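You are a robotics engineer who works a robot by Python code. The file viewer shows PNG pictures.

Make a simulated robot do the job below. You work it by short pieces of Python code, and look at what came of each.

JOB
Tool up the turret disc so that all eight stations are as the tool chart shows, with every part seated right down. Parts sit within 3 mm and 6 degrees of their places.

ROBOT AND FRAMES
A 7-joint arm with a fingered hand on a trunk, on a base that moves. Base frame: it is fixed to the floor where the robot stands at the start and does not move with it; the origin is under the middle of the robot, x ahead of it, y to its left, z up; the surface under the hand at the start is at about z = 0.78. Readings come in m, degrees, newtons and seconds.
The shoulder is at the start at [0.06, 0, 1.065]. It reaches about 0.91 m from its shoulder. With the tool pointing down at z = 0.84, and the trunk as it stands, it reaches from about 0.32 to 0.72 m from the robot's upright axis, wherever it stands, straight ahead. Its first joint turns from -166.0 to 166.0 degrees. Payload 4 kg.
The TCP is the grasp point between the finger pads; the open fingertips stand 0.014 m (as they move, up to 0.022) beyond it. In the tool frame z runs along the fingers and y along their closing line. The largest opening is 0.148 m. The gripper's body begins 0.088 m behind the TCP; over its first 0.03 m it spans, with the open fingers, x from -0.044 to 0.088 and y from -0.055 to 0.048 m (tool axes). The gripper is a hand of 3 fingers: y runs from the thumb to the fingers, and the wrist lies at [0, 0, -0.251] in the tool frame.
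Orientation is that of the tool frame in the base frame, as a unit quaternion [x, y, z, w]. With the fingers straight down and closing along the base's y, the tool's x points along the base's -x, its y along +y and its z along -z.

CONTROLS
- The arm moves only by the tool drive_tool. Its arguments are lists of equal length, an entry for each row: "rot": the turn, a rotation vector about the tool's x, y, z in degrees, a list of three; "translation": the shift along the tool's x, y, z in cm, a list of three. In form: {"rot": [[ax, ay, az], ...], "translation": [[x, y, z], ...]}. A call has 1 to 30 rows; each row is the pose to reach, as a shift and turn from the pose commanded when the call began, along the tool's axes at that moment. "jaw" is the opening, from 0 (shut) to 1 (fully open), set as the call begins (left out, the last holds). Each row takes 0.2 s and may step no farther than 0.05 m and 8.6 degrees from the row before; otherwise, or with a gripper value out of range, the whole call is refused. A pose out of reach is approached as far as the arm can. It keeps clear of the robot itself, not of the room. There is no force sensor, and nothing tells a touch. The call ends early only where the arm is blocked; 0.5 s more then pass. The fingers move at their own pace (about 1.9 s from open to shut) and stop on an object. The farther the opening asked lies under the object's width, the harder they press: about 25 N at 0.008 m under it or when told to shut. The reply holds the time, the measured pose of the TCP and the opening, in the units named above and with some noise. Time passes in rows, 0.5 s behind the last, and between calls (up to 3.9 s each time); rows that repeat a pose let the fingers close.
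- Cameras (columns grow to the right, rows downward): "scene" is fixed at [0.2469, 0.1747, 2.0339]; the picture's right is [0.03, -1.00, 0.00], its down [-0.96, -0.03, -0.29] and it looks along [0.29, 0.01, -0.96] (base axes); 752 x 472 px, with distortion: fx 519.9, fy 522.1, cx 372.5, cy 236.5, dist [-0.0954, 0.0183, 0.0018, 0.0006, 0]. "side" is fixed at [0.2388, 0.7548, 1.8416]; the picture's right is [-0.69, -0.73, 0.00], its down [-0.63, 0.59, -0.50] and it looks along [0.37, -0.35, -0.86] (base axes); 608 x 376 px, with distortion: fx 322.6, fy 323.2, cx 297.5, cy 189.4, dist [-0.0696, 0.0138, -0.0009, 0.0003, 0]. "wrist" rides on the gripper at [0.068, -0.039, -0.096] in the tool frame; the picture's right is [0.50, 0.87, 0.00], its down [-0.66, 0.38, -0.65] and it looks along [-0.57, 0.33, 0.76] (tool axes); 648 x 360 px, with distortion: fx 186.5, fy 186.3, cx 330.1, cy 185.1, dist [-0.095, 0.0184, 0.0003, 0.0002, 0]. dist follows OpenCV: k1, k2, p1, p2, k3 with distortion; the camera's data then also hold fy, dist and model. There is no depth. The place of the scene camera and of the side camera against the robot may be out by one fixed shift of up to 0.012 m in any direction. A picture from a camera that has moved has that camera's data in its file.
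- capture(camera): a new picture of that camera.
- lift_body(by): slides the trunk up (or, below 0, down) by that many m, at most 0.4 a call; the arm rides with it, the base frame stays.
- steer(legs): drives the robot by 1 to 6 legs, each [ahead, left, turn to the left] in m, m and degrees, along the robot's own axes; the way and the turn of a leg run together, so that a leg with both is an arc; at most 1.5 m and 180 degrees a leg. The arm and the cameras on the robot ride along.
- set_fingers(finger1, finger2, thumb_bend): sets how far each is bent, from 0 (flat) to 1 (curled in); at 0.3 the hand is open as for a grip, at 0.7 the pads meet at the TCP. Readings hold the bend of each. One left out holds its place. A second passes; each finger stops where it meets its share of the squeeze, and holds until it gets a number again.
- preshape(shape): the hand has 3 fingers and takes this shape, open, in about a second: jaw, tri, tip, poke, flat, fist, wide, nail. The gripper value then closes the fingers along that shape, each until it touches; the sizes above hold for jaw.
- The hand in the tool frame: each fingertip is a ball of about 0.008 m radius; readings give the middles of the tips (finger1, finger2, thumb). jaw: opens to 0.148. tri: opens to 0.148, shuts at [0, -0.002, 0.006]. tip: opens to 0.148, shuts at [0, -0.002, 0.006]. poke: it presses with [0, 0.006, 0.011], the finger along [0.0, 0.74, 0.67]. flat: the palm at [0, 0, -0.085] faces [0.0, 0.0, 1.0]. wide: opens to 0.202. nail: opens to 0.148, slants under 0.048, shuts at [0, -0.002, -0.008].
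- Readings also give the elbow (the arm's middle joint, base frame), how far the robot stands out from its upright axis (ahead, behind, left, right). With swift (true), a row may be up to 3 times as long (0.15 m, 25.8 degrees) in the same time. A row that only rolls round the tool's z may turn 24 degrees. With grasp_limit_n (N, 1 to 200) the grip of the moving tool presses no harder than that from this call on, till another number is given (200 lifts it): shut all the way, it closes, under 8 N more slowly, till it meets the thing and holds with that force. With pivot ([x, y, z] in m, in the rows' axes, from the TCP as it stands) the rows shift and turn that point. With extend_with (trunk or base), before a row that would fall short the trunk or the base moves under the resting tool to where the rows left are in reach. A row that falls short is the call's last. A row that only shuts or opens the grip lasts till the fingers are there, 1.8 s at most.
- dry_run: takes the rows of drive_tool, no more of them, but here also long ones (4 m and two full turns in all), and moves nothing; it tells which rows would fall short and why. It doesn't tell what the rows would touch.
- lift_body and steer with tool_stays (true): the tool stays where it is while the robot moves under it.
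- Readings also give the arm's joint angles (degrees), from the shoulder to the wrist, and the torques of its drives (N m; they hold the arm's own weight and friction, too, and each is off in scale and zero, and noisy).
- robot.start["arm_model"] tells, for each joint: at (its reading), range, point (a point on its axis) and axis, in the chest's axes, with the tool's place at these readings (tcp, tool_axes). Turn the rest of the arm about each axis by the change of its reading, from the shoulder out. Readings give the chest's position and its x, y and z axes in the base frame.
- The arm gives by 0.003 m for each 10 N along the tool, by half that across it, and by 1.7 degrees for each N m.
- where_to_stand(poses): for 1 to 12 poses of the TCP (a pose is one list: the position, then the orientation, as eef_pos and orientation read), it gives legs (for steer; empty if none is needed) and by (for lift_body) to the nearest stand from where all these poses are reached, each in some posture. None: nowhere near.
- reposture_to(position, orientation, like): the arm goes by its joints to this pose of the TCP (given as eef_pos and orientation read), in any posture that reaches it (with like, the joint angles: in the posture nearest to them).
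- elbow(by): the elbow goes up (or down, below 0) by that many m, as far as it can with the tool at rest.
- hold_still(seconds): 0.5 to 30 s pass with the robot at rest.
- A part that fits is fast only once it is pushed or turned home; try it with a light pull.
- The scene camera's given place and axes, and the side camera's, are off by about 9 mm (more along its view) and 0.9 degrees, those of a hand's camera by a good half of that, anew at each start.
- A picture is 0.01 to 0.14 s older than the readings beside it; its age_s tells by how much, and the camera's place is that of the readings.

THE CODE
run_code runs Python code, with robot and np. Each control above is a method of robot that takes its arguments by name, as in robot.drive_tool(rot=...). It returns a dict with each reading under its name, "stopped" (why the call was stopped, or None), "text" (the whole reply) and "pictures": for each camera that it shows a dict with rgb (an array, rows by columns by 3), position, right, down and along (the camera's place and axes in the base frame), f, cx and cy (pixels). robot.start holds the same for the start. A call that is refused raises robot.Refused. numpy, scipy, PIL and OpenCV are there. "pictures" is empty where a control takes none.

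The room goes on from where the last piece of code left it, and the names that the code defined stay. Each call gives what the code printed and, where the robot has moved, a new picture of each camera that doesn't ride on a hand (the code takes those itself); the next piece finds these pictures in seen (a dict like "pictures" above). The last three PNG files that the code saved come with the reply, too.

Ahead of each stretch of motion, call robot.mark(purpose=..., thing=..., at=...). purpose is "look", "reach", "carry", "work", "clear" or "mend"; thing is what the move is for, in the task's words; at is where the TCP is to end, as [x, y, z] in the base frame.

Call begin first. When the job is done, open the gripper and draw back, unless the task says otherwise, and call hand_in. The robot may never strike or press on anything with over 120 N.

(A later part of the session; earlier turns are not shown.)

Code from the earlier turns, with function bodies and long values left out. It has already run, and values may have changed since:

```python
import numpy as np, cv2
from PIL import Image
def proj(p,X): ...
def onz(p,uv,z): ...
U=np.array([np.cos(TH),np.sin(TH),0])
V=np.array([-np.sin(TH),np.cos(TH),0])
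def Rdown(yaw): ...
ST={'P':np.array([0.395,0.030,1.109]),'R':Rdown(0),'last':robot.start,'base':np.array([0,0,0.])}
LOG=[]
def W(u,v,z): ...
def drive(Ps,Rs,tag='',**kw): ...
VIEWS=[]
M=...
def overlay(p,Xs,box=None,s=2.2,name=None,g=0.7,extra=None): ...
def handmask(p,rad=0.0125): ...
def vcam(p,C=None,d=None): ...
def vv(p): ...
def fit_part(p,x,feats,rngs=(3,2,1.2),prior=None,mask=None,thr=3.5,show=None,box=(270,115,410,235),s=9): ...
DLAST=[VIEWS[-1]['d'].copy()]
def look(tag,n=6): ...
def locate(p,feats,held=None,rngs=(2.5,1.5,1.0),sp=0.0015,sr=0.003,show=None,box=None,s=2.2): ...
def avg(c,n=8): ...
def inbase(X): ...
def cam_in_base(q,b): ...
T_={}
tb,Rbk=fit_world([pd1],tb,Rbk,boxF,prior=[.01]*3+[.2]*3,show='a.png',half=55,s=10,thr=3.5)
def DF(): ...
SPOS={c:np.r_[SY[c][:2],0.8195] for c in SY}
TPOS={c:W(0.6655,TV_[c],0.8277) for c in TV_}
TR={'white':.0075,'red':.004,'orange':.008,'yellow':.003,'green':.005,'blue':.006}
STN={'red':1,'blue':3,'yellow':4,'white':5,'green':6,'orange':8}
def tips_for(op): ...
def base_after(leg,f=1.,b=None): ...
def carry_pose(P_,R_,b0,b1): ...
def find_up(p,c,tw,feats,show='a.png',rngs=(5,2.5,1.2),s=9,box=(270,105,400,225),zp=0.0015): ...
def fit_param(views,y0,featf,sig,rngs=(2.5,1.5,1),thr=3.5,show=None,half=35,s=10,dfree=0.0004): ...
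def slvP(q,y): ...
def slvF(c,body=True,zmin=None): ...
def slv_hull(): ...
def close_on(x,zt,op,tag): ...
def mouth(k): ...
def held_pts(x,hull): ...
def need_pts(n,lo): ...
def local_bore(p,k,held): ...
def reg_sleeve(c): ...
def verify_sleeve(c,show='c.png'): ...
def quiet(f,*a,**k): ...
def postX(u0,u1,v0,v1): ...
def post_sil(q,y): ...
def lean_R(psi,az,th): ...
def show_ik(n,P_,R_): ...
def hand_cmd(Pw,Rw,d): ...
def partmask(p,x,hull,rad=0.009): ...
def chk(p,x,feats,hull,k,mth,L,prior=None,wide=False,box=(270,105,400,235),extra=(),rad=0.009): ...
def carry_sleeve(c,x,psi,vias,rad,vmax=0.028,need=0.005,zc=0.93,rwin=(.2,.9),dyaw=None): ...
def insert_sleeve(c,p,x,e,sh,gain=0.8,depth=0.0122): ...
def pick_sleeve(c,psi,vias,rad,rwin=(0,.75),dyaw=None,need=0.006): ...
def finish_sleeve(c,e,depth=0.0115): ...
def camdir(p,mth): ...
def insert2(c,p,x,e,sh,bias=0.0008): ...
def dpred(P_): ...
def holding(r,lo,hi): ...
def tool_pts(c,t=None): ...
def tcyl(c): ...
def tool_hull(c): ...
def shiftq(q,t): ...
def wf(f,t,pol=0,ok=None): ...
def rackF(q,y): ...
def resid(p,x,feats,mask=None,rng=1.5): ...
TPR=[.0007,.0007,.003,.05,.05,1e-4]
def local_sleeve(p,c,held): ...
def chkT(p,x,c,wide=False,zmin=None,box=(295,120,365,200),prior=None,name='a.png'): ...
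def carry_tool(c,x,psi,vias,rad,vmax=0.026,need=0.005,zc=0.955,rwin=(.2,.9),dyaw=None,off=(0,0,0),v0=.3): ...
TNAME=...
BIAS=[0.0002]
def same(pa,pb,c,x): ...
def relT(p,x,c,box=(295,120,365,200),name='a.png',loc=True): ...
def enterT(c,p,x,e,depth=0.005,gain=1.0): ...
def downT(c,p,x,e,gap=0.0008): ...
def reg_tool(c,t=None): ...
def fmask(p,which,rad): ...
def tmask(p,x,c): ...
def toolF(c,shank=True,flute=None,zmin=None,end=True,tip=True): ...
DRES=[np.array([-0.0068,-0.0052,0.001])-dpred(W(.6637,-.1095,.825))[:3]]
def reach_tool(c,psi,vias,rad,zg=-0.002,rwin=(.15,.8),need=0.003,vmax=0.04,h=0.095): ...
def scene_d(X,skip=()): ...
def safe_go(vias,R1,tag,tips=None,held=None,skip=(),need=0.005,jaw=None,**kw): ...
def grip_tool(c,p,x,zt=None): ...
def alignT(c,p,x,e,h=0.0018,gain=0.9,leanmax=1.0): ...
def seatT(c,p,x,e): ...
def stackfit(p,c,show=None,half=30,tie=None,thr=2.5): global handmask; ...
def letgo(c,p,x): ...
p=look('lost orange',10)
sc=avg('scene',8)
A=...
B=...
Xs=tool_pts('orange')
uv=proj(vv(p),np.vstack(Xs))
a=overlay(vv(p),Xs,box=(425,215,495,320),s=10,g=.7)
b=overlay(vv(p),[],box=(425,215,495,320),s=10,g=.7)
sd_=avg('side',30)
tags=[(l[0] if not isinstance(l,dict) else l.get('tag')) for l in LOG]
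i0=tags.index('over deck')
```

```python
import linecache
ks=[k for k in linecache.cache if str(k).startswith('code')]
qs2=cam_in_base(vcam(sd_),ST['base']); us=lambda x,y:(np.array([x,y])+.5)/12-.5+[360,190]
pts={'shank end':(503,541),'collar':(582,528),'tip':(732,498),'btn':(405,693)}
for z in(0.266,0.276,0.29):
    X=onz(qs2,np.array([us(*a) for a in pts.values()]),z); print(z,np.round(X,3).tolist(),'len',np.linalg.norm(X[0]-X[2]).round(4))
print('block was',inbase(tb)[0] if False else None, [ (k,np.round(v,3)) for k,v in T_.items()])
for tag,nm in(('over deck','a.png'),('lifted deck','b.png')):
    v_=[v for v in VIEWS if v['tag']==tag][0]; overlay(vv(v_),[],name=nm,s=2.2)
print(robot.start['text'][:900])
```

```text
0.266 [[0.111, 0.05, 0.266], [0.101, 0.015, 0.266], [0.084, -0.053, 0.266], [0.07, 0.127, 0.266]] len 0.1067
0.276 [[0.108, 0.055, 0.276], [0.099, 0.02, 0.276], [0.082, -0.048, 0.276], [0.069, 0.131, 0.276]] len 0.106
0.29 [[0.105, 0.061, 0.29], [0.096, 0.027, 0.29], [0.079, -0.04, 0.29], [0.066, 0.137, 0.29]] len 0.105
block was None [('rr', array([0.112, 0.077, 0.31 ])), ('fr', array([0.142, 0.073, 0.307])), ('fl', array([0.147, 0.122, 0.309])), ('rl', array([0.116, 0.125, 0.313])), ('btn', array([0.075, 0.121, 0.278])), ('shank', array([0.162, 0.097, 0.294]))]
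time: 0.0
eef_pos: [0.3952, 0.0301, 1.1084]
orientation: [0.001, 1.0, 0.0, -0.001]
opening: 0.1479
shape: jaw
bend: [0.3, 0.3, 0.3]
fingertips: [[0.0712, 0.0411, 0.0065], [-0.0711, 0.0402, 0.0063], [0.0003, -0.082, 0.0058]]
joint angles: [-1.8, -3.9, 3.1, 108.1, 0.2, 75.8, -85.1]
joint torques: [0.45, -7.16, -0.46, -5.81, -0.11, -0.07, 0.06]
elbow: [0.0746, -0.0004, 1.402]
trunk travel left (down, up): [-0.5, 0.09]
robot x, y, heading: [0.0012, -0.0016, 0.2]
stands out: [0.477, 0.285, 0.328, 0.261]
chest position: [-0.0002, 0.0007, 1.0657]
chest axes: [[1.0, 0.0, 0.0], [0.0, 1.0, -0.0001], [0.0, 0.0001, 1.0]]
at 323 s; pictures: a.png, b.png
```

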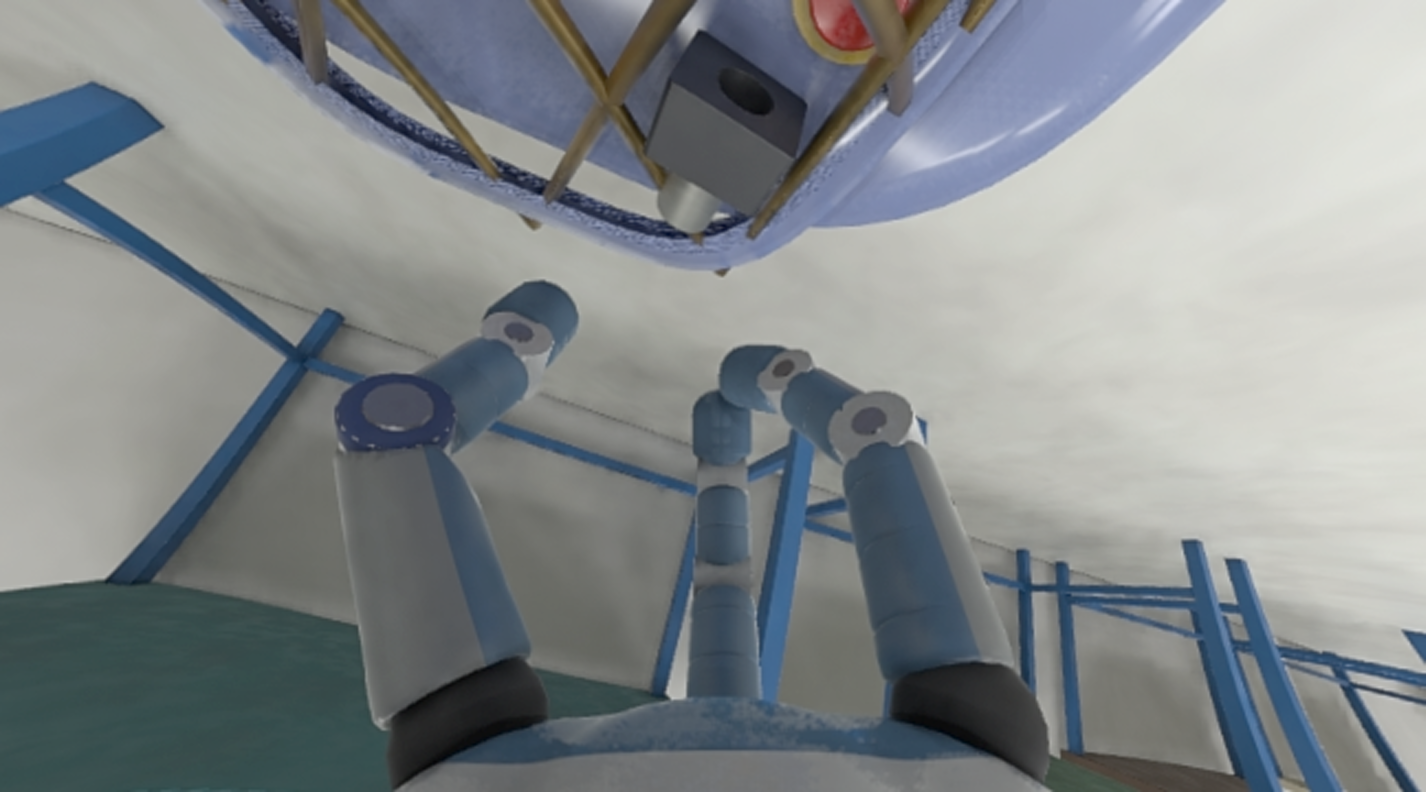

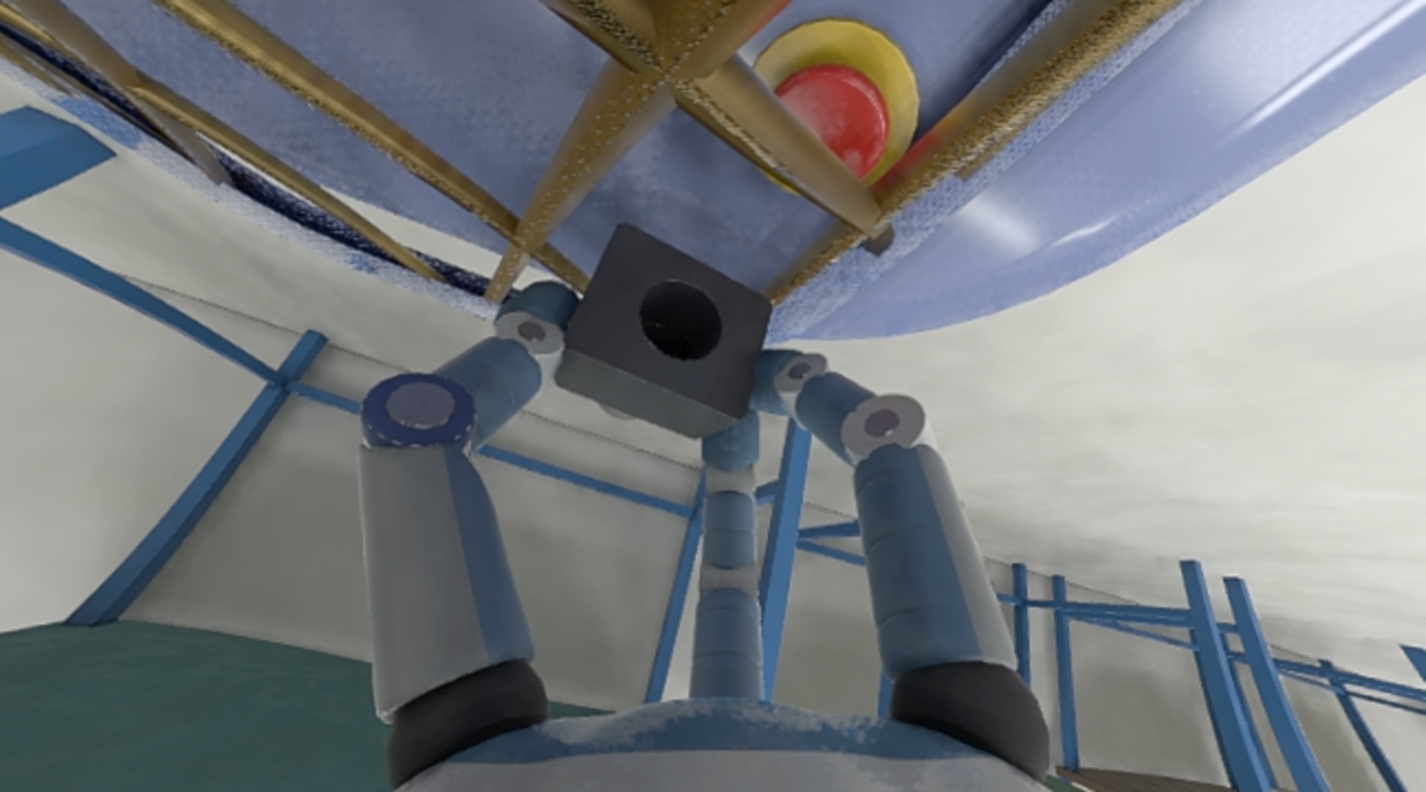

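```python
TORANGE=TPOS.pop('orange'); c='yellow'; TR['yellow']=0.004; TR['green']=0.006; TR['blue']=0.007; TR['red']=0.005
def reach_tool(c,psi,vias,rad,zg=-0.0025,rwin=(.15,.8),need=0.002,vmax=0.04,h=0.115,jaw=None):
    tgt=TPOS[c]+[0,0,zg]; DLAST[0]=dpred(tgt); DLAST[0][:3]+=DRES[0]; Pg,Rg=hand_cmd(tgt,Rdown(M['dth']+psi),DLAST[0])
    robot.mark(purpose='reach',thing=TNAME[c],at=tgt.tolist())
    r=safe_go(vias+[Pg+[0,0,h],Pg],Rg,'to %s tool'%c,tips=tips_for(0.046),need=need,vmax=vmax,rad=rad+[0.03],rwin=rwin,jaw=jaw)
    p=look('pre %s t'%c,12); x=find_up(p,c,TPOS[c],toolF(c,shank=False),zp=0.0012,rngs=(5,2.5,1.2,1),show='b.png',box=(280,125,380,320),s=6); resid(p,x,toolF(c,shank=False),handmask(p,.01))
    return p,x
P0=ST['P'].copy()
p,x=reach_tool(c,-170,[P0+0.03*U-0.025*V+[0,0,0.028]],[0.02],jaw=0.046)
overlay(vv(p),[],name='a.png',s=2.5)
```

```text
clear mm [('rack', np.float64(2.4), 'row 18', 'hand'), ('tyellow', np.float64(11.0), 'row 18', 'hand'), ('tgreen', np.float64(20.4), 'row 18', 'hand'), ('table', np.float64(30.1), 'row 18', 'hand')]
to yellow tool t 327.5 pos [ 0.6942 -0.1893  0.8234] err mm [-7.8 -4.1  0.2] deg [ 0.07 -0.08 -0.81] open 0.0462 stopped None
   q [8.6, 44.6, 19.3, 110.9, -28.3, 29.0, 85.1] tq [0.44, -16.04, 1.18, -2.96, -0.1, -0.17, 0.06] trunk [-0.561, 0.029]
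 in hand mm [ 0.24 -0.46 -3.52] deg [-0.08 -0.    0.  ] n 59 med 0.15 sd [0.29 0.18 0.43] [0.22 0.22 0.01]
  radial mm {'far': (20, 0.12), 'bot': (20, -0.02), 'near': (14, 0.14), 's0': (5, -0.29), 's1': (5, -0.25)}
at 327 s; pictures: scene, side, b.png, a.png
```

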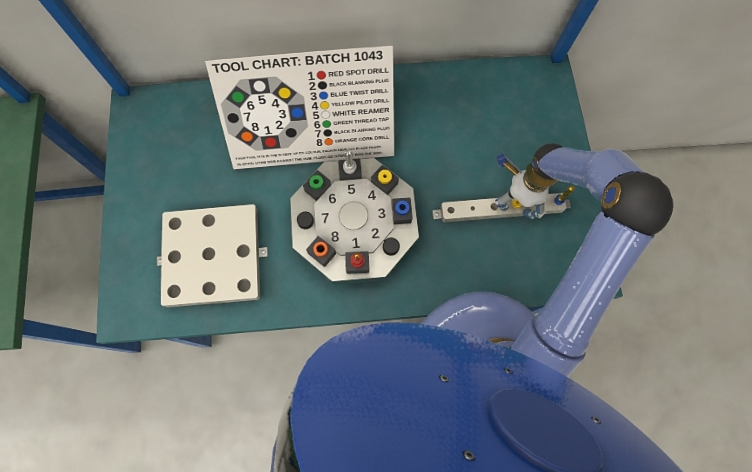

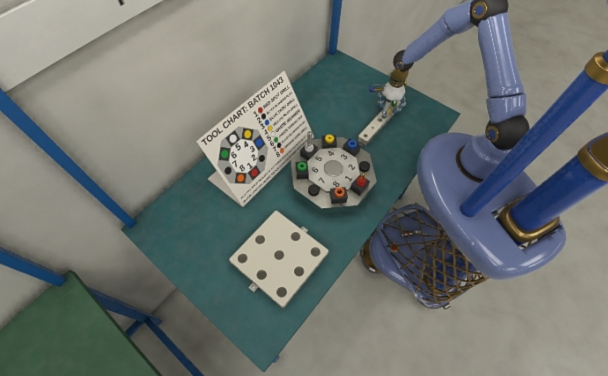

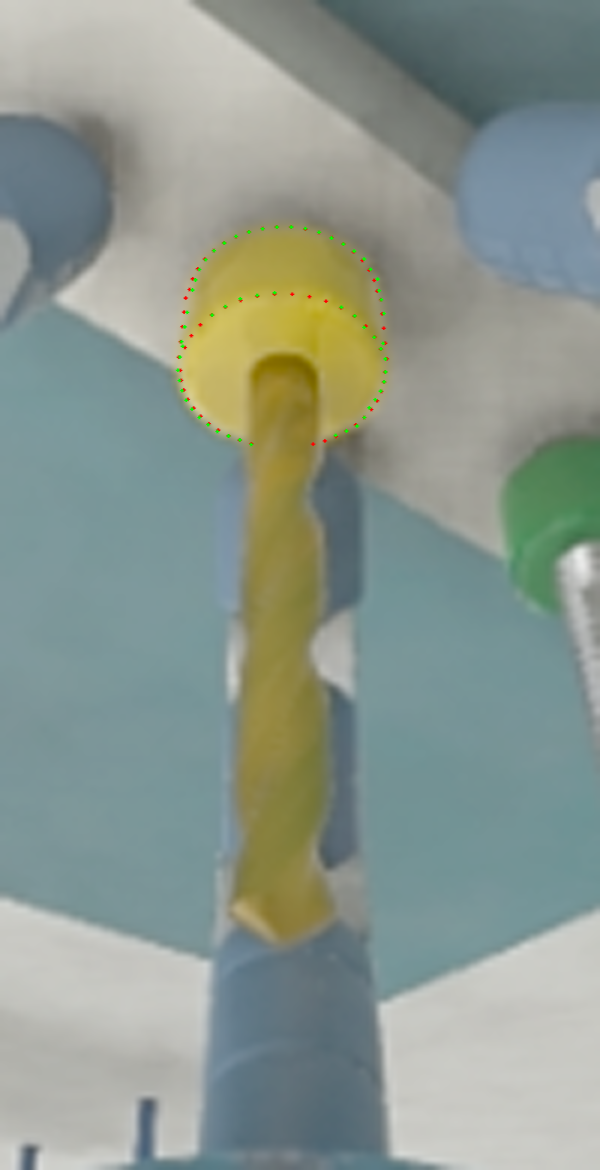

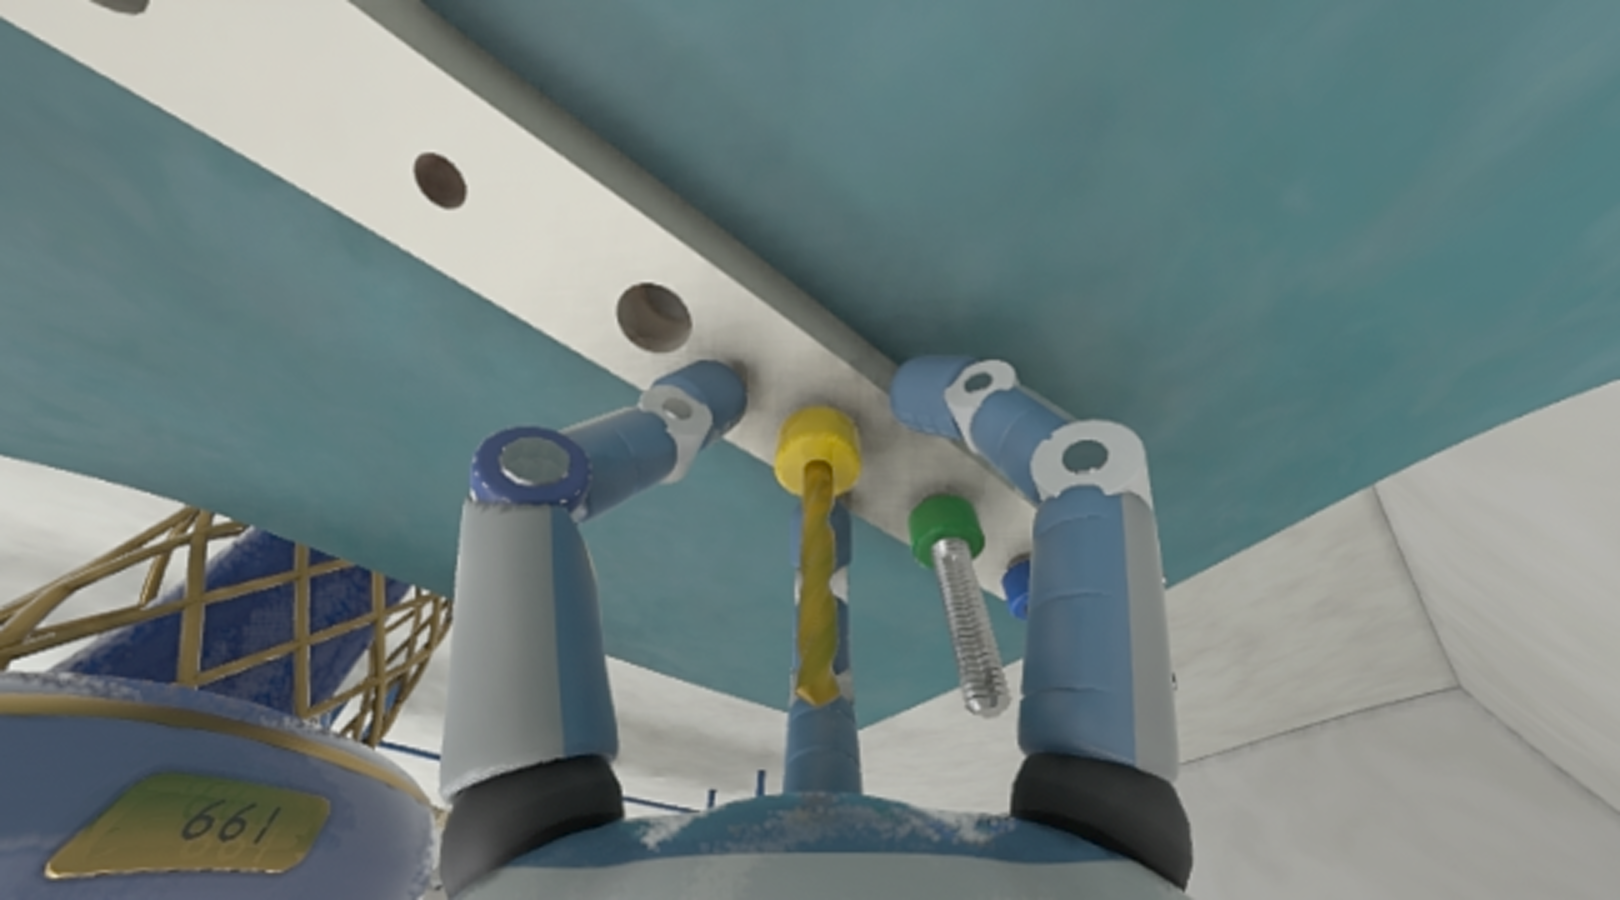

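```python
def grip_lift(c,p,x,zt=None,op=0.0172,lim=22,up=0.045):
    zt=x[2] if zt is None else zt
    dv=x[:3]-[0,0,zt]; dv=dv*(np.abs(dv)>[0.0007,0.0007,0.0005]); Pn=ST['P']+ST['R'].apply(dv); n=3 if dv.any() else 1
    r=drive([Pn]*n,[ST['R']]*n,'grip %s tool'%c,jaw=op/0.148,grasp_limit_n=lim); print('  ',np.round(np.array(r['fingertips'])*1000,1).tolist()); holding(r,0.021,0.029)
    ph_=look('held %s t'%c,8); x=np.r_[0,0,zt,0,0,0.]
    x=fit_part(ph_,x,toolF(c,shank=False),(3,1.5,1),prior=[.0008,.0008,.003,.02,.02,1e-4],mask=tmask(ph_,x,c))
    assert np.abs(x[:2]).max()<0.002 and -0.006<x[2]<0.001
    robot.mark(purpose='carry',thing='%s for station %d'%(TNAME[c],STN[c]),at=(SPOS[c]+[0,0,0.014]).tolist())
    zs_=[0.003,0.009,0.016,0.024,0.034,up]
    r=drive([ST['P']+[0,0,z] for z in zs_],[ST['R']]*len(zs_),'lift %s tool'%c); print('  ',np.round(np.array(r['fingertips'])*1000,1).tolist())
    p=look('lifted %s t'%c,12); same(ph_,p,c,x)
    x=fit_part(p,x,toolF(c),(3,1.5,1),prior=TPR,mask=tmask(p,x,c),show='b.png',box=(280,125,380,320),s=6); resid(p,x,toolF(c),tmask(p,x,c)); holding(r,0.021,0.029)
    return p,x
p,x=grip_lift(c,p,x)
```

```text
grip yellow tool t 328.6 pos [ 0.6942 -0.1893  0.8233] err mm [-7.8 -4.1  0.1] deg [ 0.09 -0.19 -0.81] open 0.0207 stopped None
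   q [8.6, 44.6, 19.3, 110.9, -28.3, 29.0, 85.1] tq [0.56, -15.61, 1.38, -3.41, -0.12, -0.08, 0.02] trunk [-0.561, 0.029]
   [[15.1, 9.0, 4.7], [-16.2, 8.6, 4.7], [0.1, -16.3, 5.9]]
 in hand mm [ 0.35  0.46 -4.4 ] deg [ 0.09 -0.59  0.  ] n 42 med 0.13 sd [0.31 0.19 0.43] [0.8  0.7  0.01]
lift yellow tool t 330.3 pos [ 0.695  -0.191   0.8694] err mm [-7.  -5.8  1.2] deg [ 0.07 -0.08 -0.93] open 0.0211 stopped None
   q [12.2, 38.9, 23.9, 111.6, -26.3, 34.7, 83.5] tq [0.59, -14.83, 1.92, -3.99, -0.13, -0.06, 0.05] trunk [-0.561, 0.029]
   [[15.1, 9.0, 4.7], [-16.2, 8.6, 4.7], [0.1, -16.3, 5.9]]
 in-hand shift (corr,du,dv) collar [-0.93, -0.0, 0.7] tip [-0.85, -1.0, 0.7]
 in hand mm [ 0.53  0.54 -5.32] deg [1.32 0.52 0.  ] n 73 med 0.13 sd [0.27 0.17 0.36] [0.22 0.26 0.01]
  radial mm {'far': (22, 0.05), 'bot': (6, -0.17), 'near': (15, 0.09), 's0': (2, -0.15), 's1': (2, -0.25), 'end': (14, -0.04), 't0': (7, -0.18), 't1': (7, -0.01)}
at 330 s; pictures: scene, side, b.png
```

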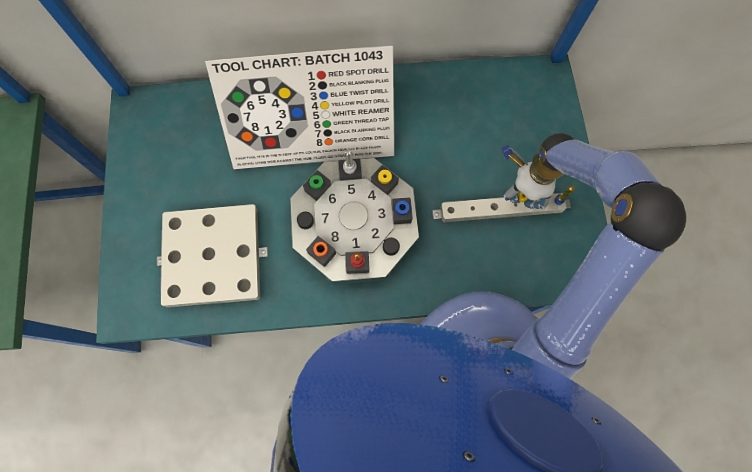

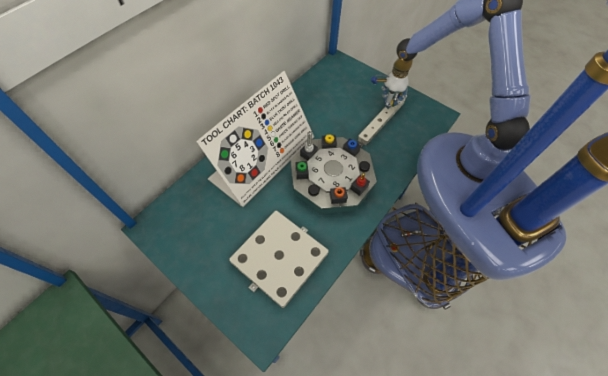

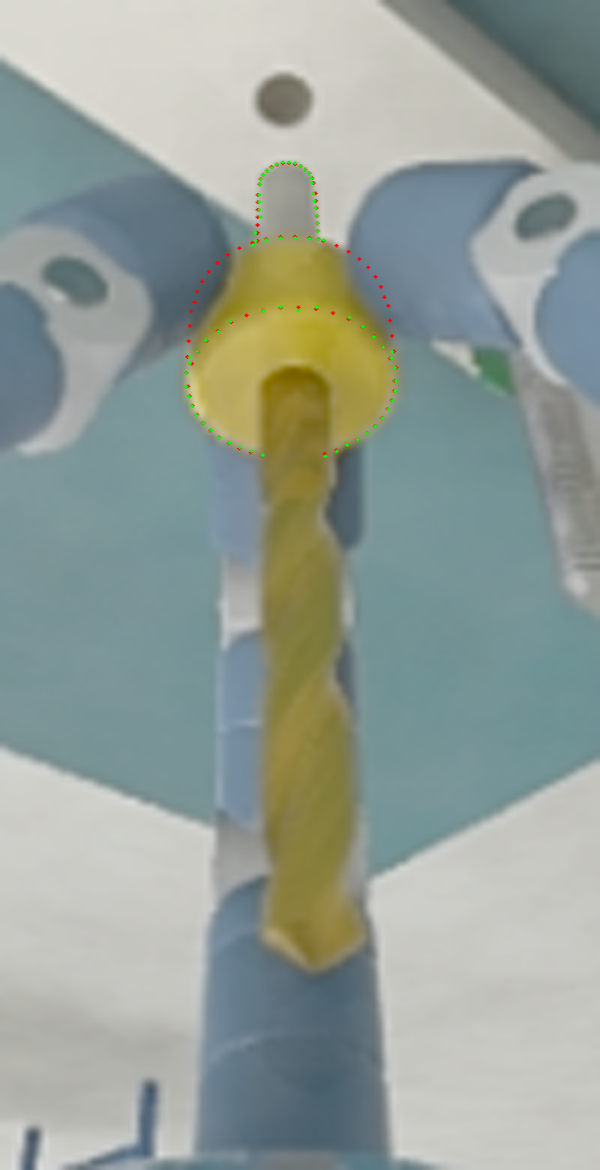

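```python
pl=p; P0=ST['P'].copy()
p,x,e,sh=carry_tool('yellow',x,-165,[P0+[0,0,0.05]+0.012*V,W(0.71,-0.07,0.955)],[0.04,0.06,0.02],zc=0.955,v0=.2,rwin=(.25,.9),vmax=0.024,off=np.array([-.0003,-.0001,0])); same(pl,p,c,x)
```

```text
clear mm [('syellow', np.float64(8.0), 'row 17', 'part'), ('B4', np.float64(18.7), 'row 17', 'part'), ('tgreen', np.float64(25.4), 'row 0', 'hand'), ('twhite', np.float64(38.6), 'row 17', 'hand')]
over 4t t 334.2 pos [0.7237 0.1436 0.9338] err mm [-3.2 -5.2  1.1] deg [-0.24 -0.16 -0.69] open 0.0211 stopped None
   q [-27.9, 43.8, 29.7, 88.6, -26.2, 55.3, 115.6] tq [0.73, -17.61, 2.65, -4.71, 0.0, -0.11, 0.02] trunk [-0.561, 0.029]
   [[14.0, 8.1, 4.8], [-14.9, 9.4, 4.8], [0.1, -16.3, 5.9]]
 in hand mm [ 0.76  0.67 -5.43] deg [1.39 0.82 0.  ] n 64 med 0.17 sd [0.34 0.18 0.39] [0.26 0.35 0.01]
  radial mm {'far': (20, 0.06), 'bot': (7, 0.18), 'near': (10, -0.08), 's0': (2, -0.17), 's1': (1, -0.13), 'end': (13, 0.01), 't0': (6, -0.31), 't1': (7, -0.11)}
 hand off mm [-4.04 -5.41  1.6 ] deg [-0.5  -0.02 -0.73] n 187 med 0.17 sd [0.11 0.1  0.16] [0.05 0.06 0.03]
 local sleeve shift [-0.28 -0.07] {'bore': (20, -0.04), 'near': (19, -0.14), 'bot': (24, 0.14)}
 end-bore [0.2  1.31 9.12] toward cam 1.17 side 0.61 lean deg [-0.27  0.15]
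 in-hand shift (corr,du,dv) collar [-0.82, 0.3, -0.2] tip [-0.89, 0.3, -0.2]
at 334 s; pictures: scene, side, a.png
```

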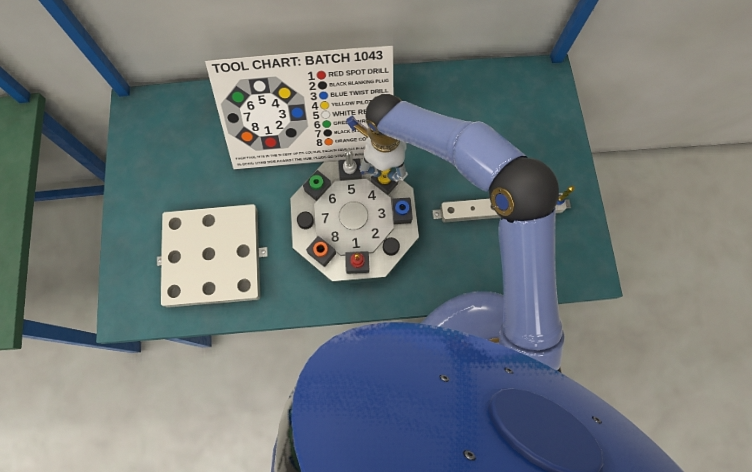

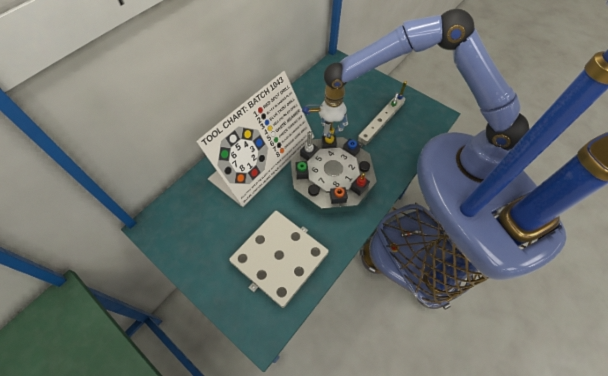

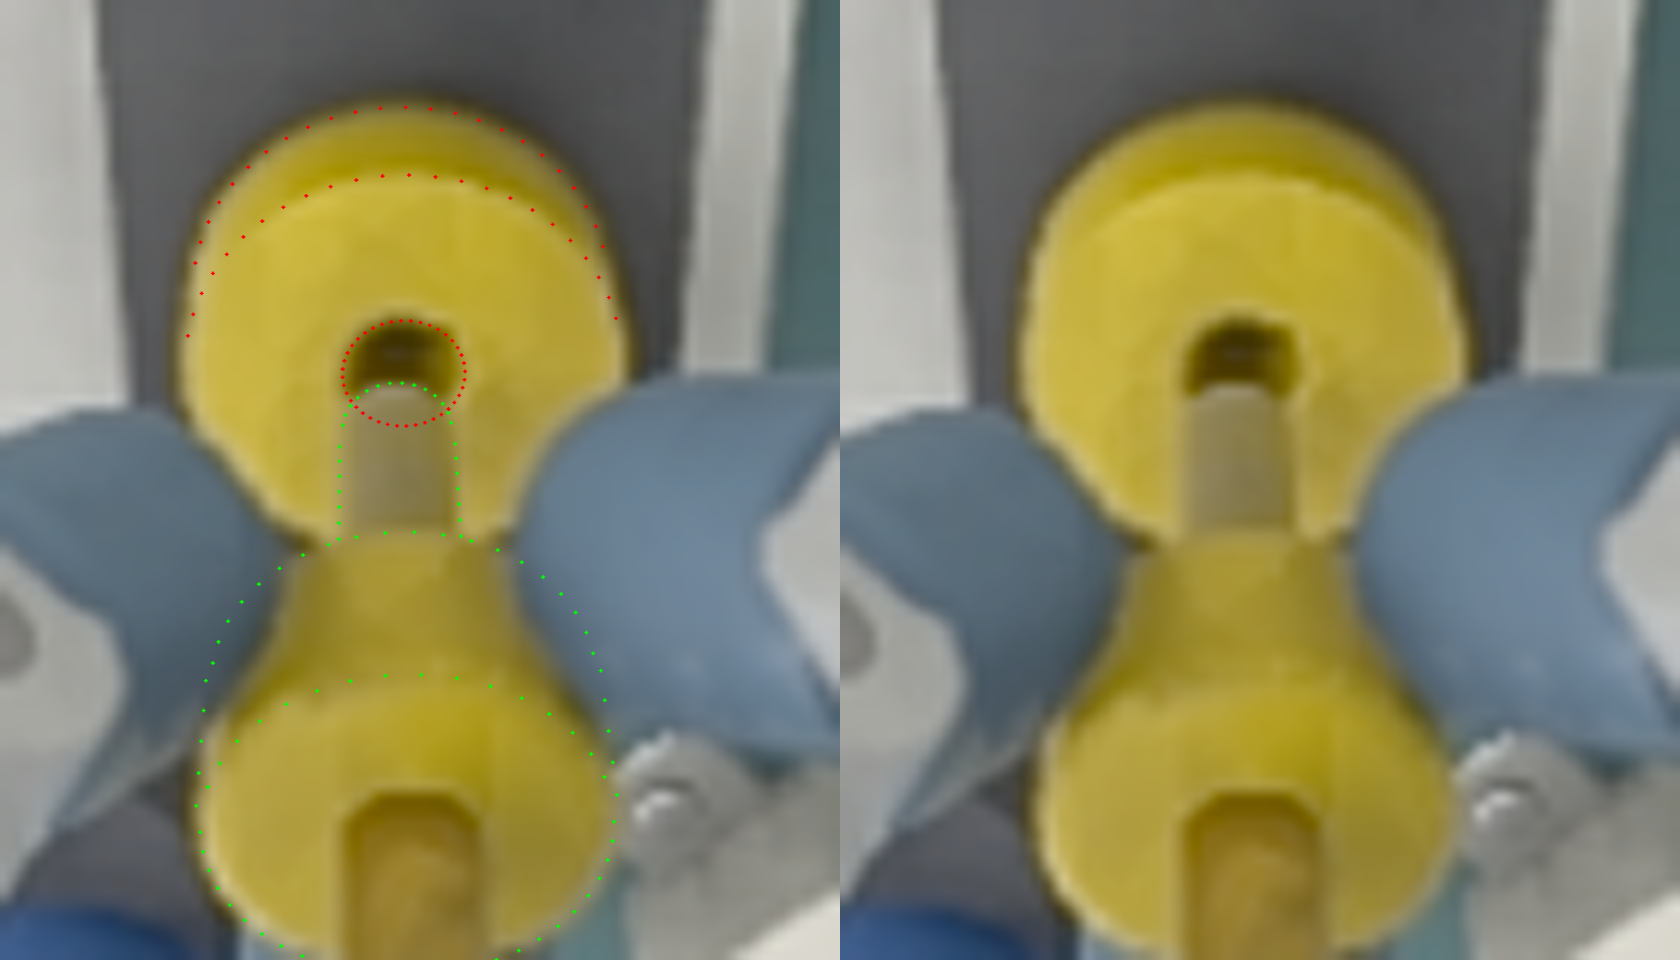

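```python
BIAS[0]=-0.0004
p,e,s_=alignT(c,p,x,e,h=0.0024)
```

```text
align 4t t 334.9 pos [0.7246 0.1441 0.927 ] err mm [-2.4 -3.8  1. ] deg [-0.26 -0.04 -0.69] open 0.0211 stopped None
   q [-28.0, 44.4, 29.3, 88.9, -26.5, 54.4, 115.7] tq [0.11, -16.61, 1.94, -4.5, -0.14, -0.05, 0.06] trunk [-0.561, 0.029]
 in-hand shift (corr,du,dv) collar [-0.98, 0.1, 0.1] tip [-0.97, -0.0, 0.2]
 hand off mm [-4.05 -5.05  1.35] deg [-0.43 -0.11 -0.69] n 165 med 0.15 sd [0.11 0.1  0.16] [0.05 0.06 0.03]
 local sleeve shift [-0.42 -0.18] {'near': (18, -0.01), 'bot': (24, 0.01)}
 end-bore [0.41 0.93 2.15] toward cam 0.99 side 0.23 lean deg [-0.36  0.08]
at 335 s; pictures: scene, side, a.png
```

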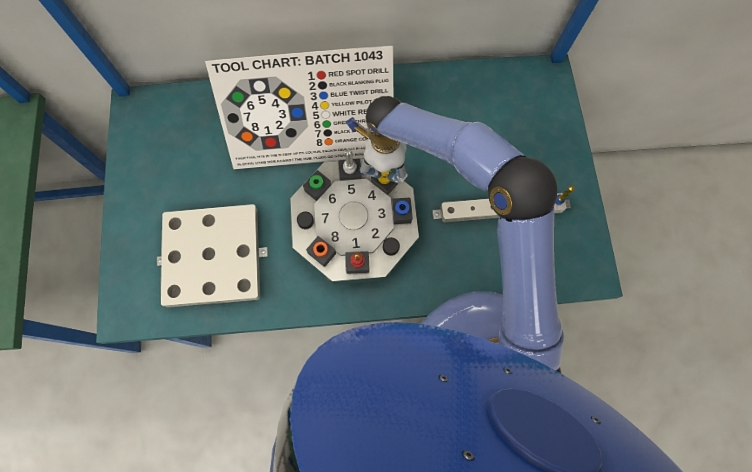

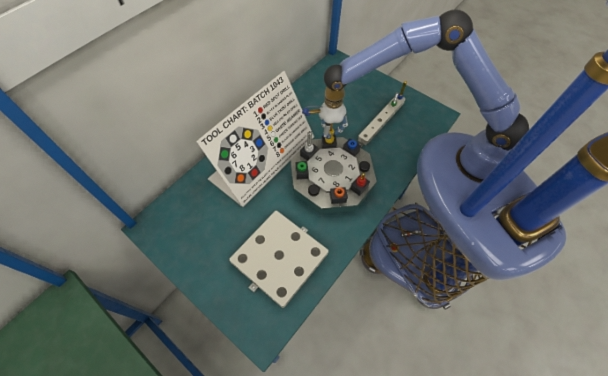

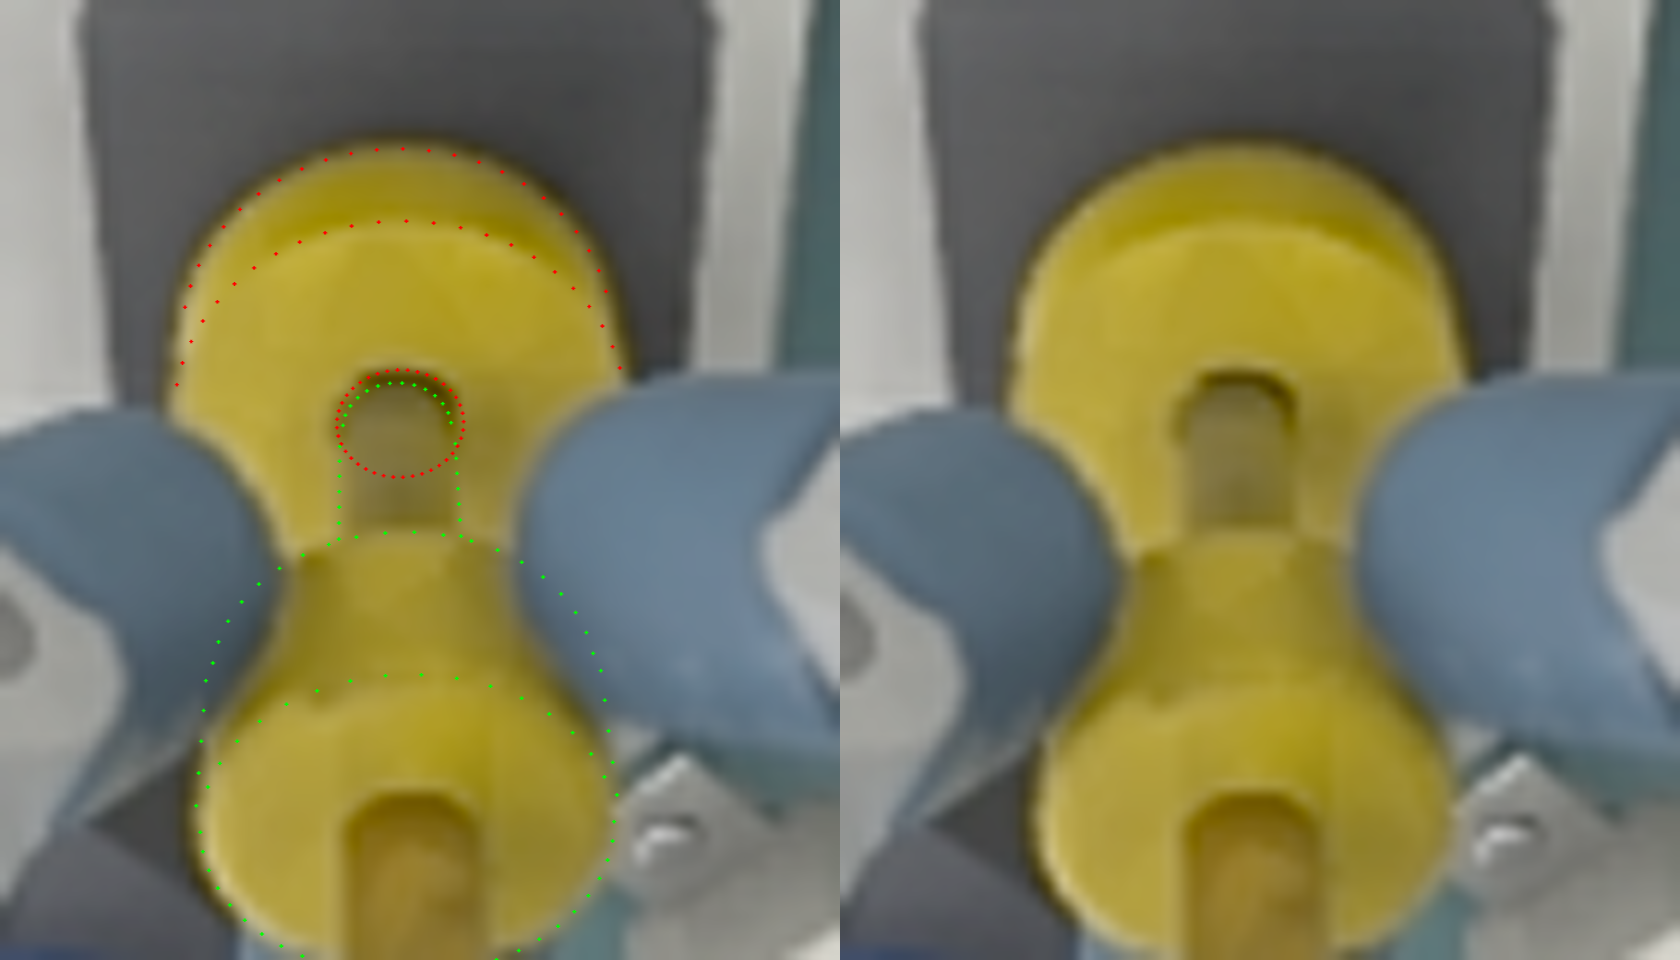

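```python
p,e,s_=enterT(c,p,x,e,depth=0.003,gain=1.0)
```

```text
enter 4t t 336.2 pos [0.7239 0.1421 0.9205] err mm [-2.9 -5.2 -0.4] deg [-0.13 -0.13 -0.69] open 0.0212 stopped None
   q [-28.1, 44.8, 29.0, 89.3, -26.7, 53.5, 115.7] tq [0.91, -17.42, 1.77, -4.1, -0.16, 0.28, 0.05] trunk [-0.561, 0.029]
 in-hand shift (corr,du,dv) collar [-0.97, 0.1, 0.2] tip [-0.92, 0.1, 0.4]
 hand off mm [-3.84 -5.24  0.42] deg [-0.38 -0.15 -0.66] n 168 med 0.21 sd [0.12 0.11 0.16] [0.07 0.07 0.03]
 local sleeve shift [-0.75 -0.42] {'near': (16, -0.04), 'bot': (24, 0.03)}
 end-bore [ 0.8   0.42 -3.93] toward cam 0.81 side -0.39 lean deg [-0.39  0.03]
at 336 s; pictures: scene, side, a.png
```

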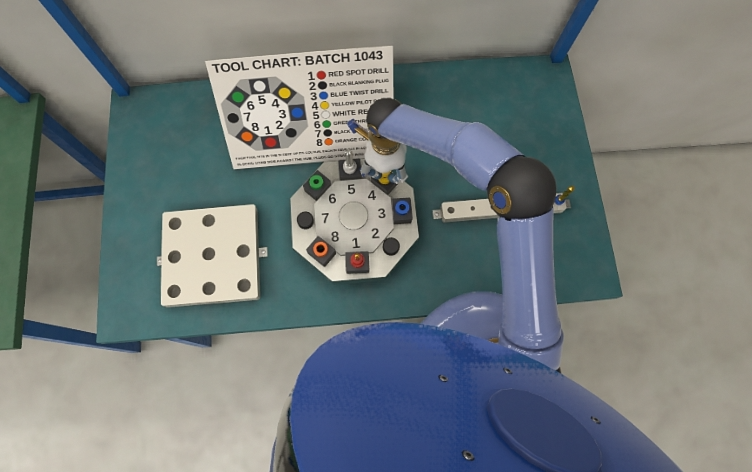

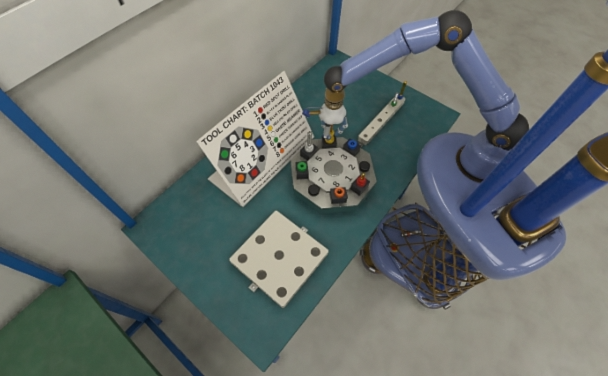

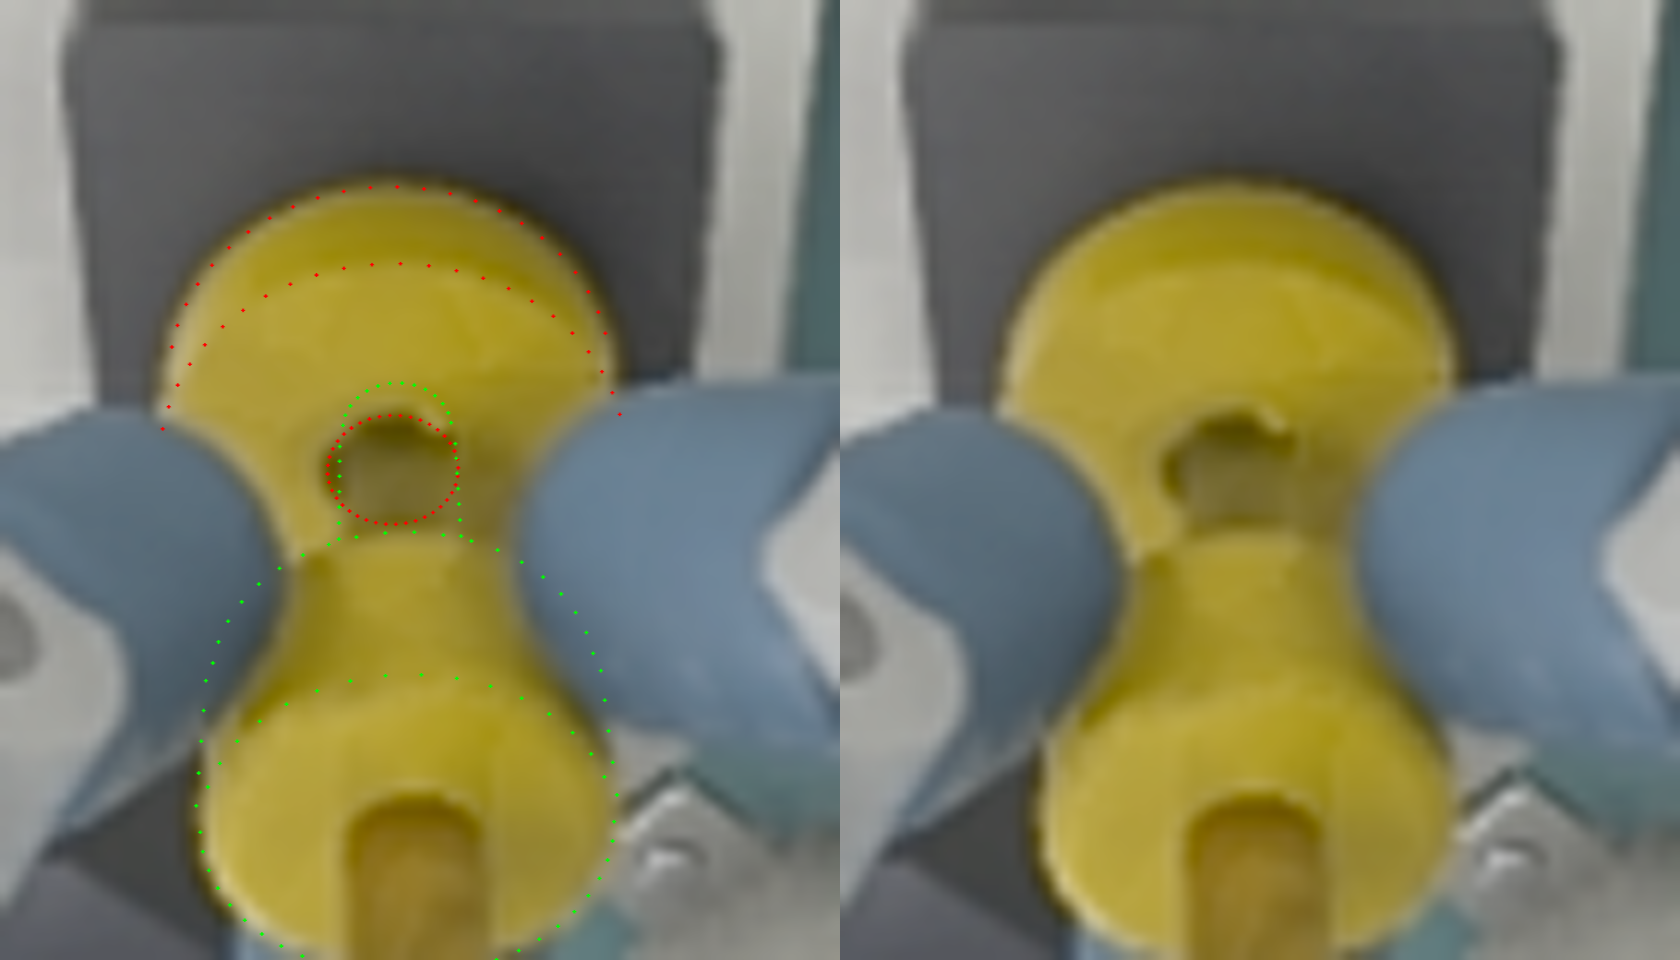

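```python
def seatT(c,p,x,e,gap=0.0017):
    p,s_=downT(c,p,x,e*[.6,.6,1],gap=gap)
    if abs(s_[0][2])>1.8: 
        overlay(vv(p),[],name='a.png',box=(280,120,380,220),s=10); print('tool shifted in hand'); return p,x,False
    p,y=letgo(c,p,x); return p,y,True
p,y,ok=seatT(c,p,x,e)
```

```text
down 16.2 short of seat 7.9
down 4t t 337.4 pos [0.7231 0.1419 0.9057] err mm [-3.4 -5.3  1.1] deg [-0.13 -0.13 -0.69] open 0.0212 stopped None
   q [-28.6, 46.2, 28.1, 89.5, -27.3, 51.8, 116.1] tq [1.39, -17.11, 1.59, -3.93, -0.22, 0.44, 0.04] trunk [-0.561, 0.029]
 in-hand shift (corr,du,dv) collar [-0.93, 0.1, -0.1] tip [-0.93, -0.0, -0.1]
open 4t t 338.8 pos [0.7232 0.1418 0.9055] err mm [-3.3 -5.4  0.9] deg [-0.15 -0.02 -0.69] open 0.0466 stopped None
   q [-28.7, 46.3, 28.1, 89.5, -27.3, 51.8, 116.1] tq [0.33, -17.26, 2.23, -4.6, -0.1, -0.09, 0.06] trunk [-0.561, 0.029]
 hand off mm [-3.2  -5.4   1.66] deg [-0.39 -0.16 -0.7 ] n 141 med 0.19 sd [0.12 0.1  0.16] [0.07 0.08 0.03]
 y [ 0.04 -0.15  1.17  0.25  0.21  0.63] 
 sd [0.15 0.18 0.38 0.17 0.2  0.38] med 0.16
  {(0, 'sn'): (21, -0.13), (0, 'sb'): (24, 0.13), (0, 'sf'): (19, 0.09), (0, 'ss0'): (5, -0.0), (0, 'ss1'): (5, 0.08), (0, 'tn'): (15, 0.02), (0, 'tf'): (22, -0.15), (0, 'tb'): (20, -0.26), (0, 'ts0'): (4, 0.33), (0, 'ts1'): (3, -0.26)}
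at 339 s; pictures: scene, side, b.png
```

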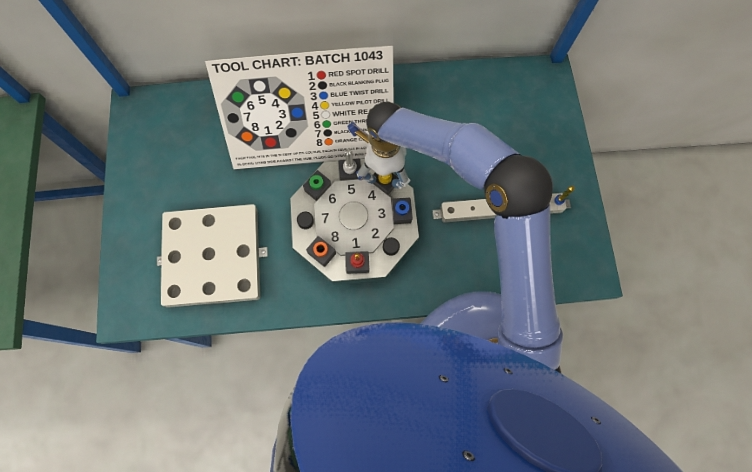

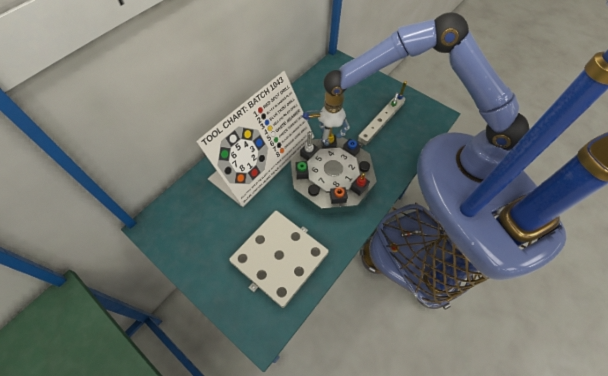

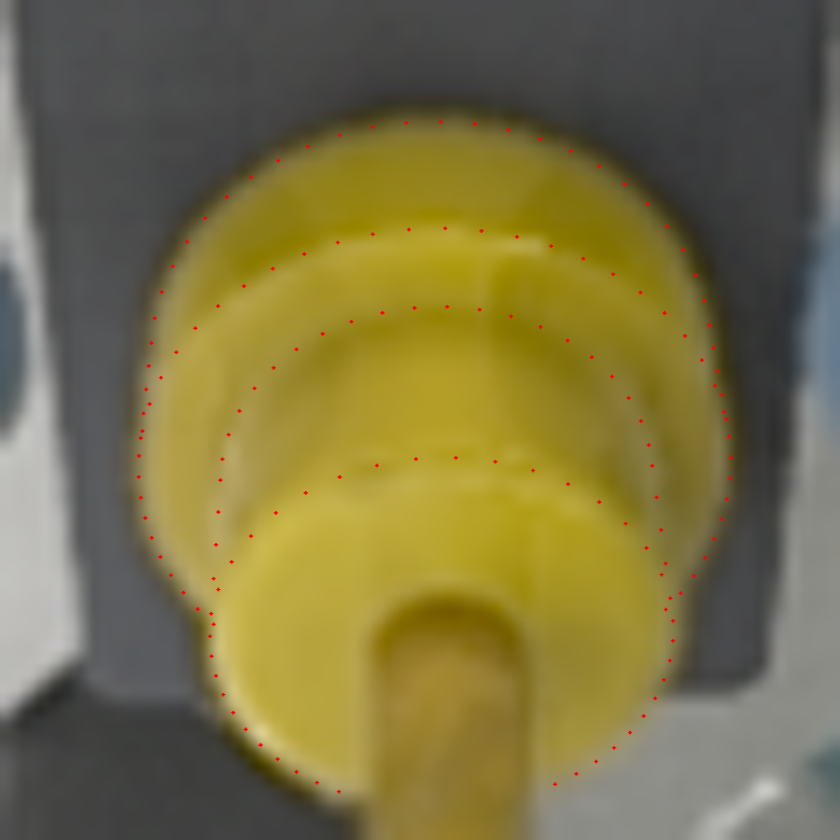

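```python
c='green'; P0=ST['P'].copy()
p,x=reach_tool(c,-175,[P0+[0,0,0.10]],[0.025],zg=-0.0018,h=0.12)
```

```text
clear mm [('rack', np.float64(3.2), 'row 17', 'hand'), ('tblue', np.float64(8.1), 'row 17', 'hand'), ('tyellow', np.float64(9.5), 'row 0', 'hand'), ('tgreen', np.float64(11.0), 'row 17', 'hand')]
to green tool t 343.0 pos [ 0.7015 -0.2438  0.8259] err mm [-8.1 -4.1  2. ] deg [-0.17 -0.   -0.89] open 0.0472 stopped None
   q [14.1, 46.2, 18.7, 106.1, -26.2, 32.1, 81.3] tq [0.52, -16.48, 1.4, -3.18, -0.09, -0.17, 0.05] trunk [-0.561, 0.029]
 in hand mm [ 0.41 -0.69 -1.46] deg [ 0.01 -0.01  0.  ] n 55 med 0.17 sd [0.31 0.17 0.46] [0.22 0.22 0.01]
  radial mm {'far': (16, 0.02), 'bot': (20, -0.04), 'near': (14, 0.06), 's0': (5, -0.4), 's1': (5, -0.13)}
at 343 s; pictures: scene, side, b.png
```

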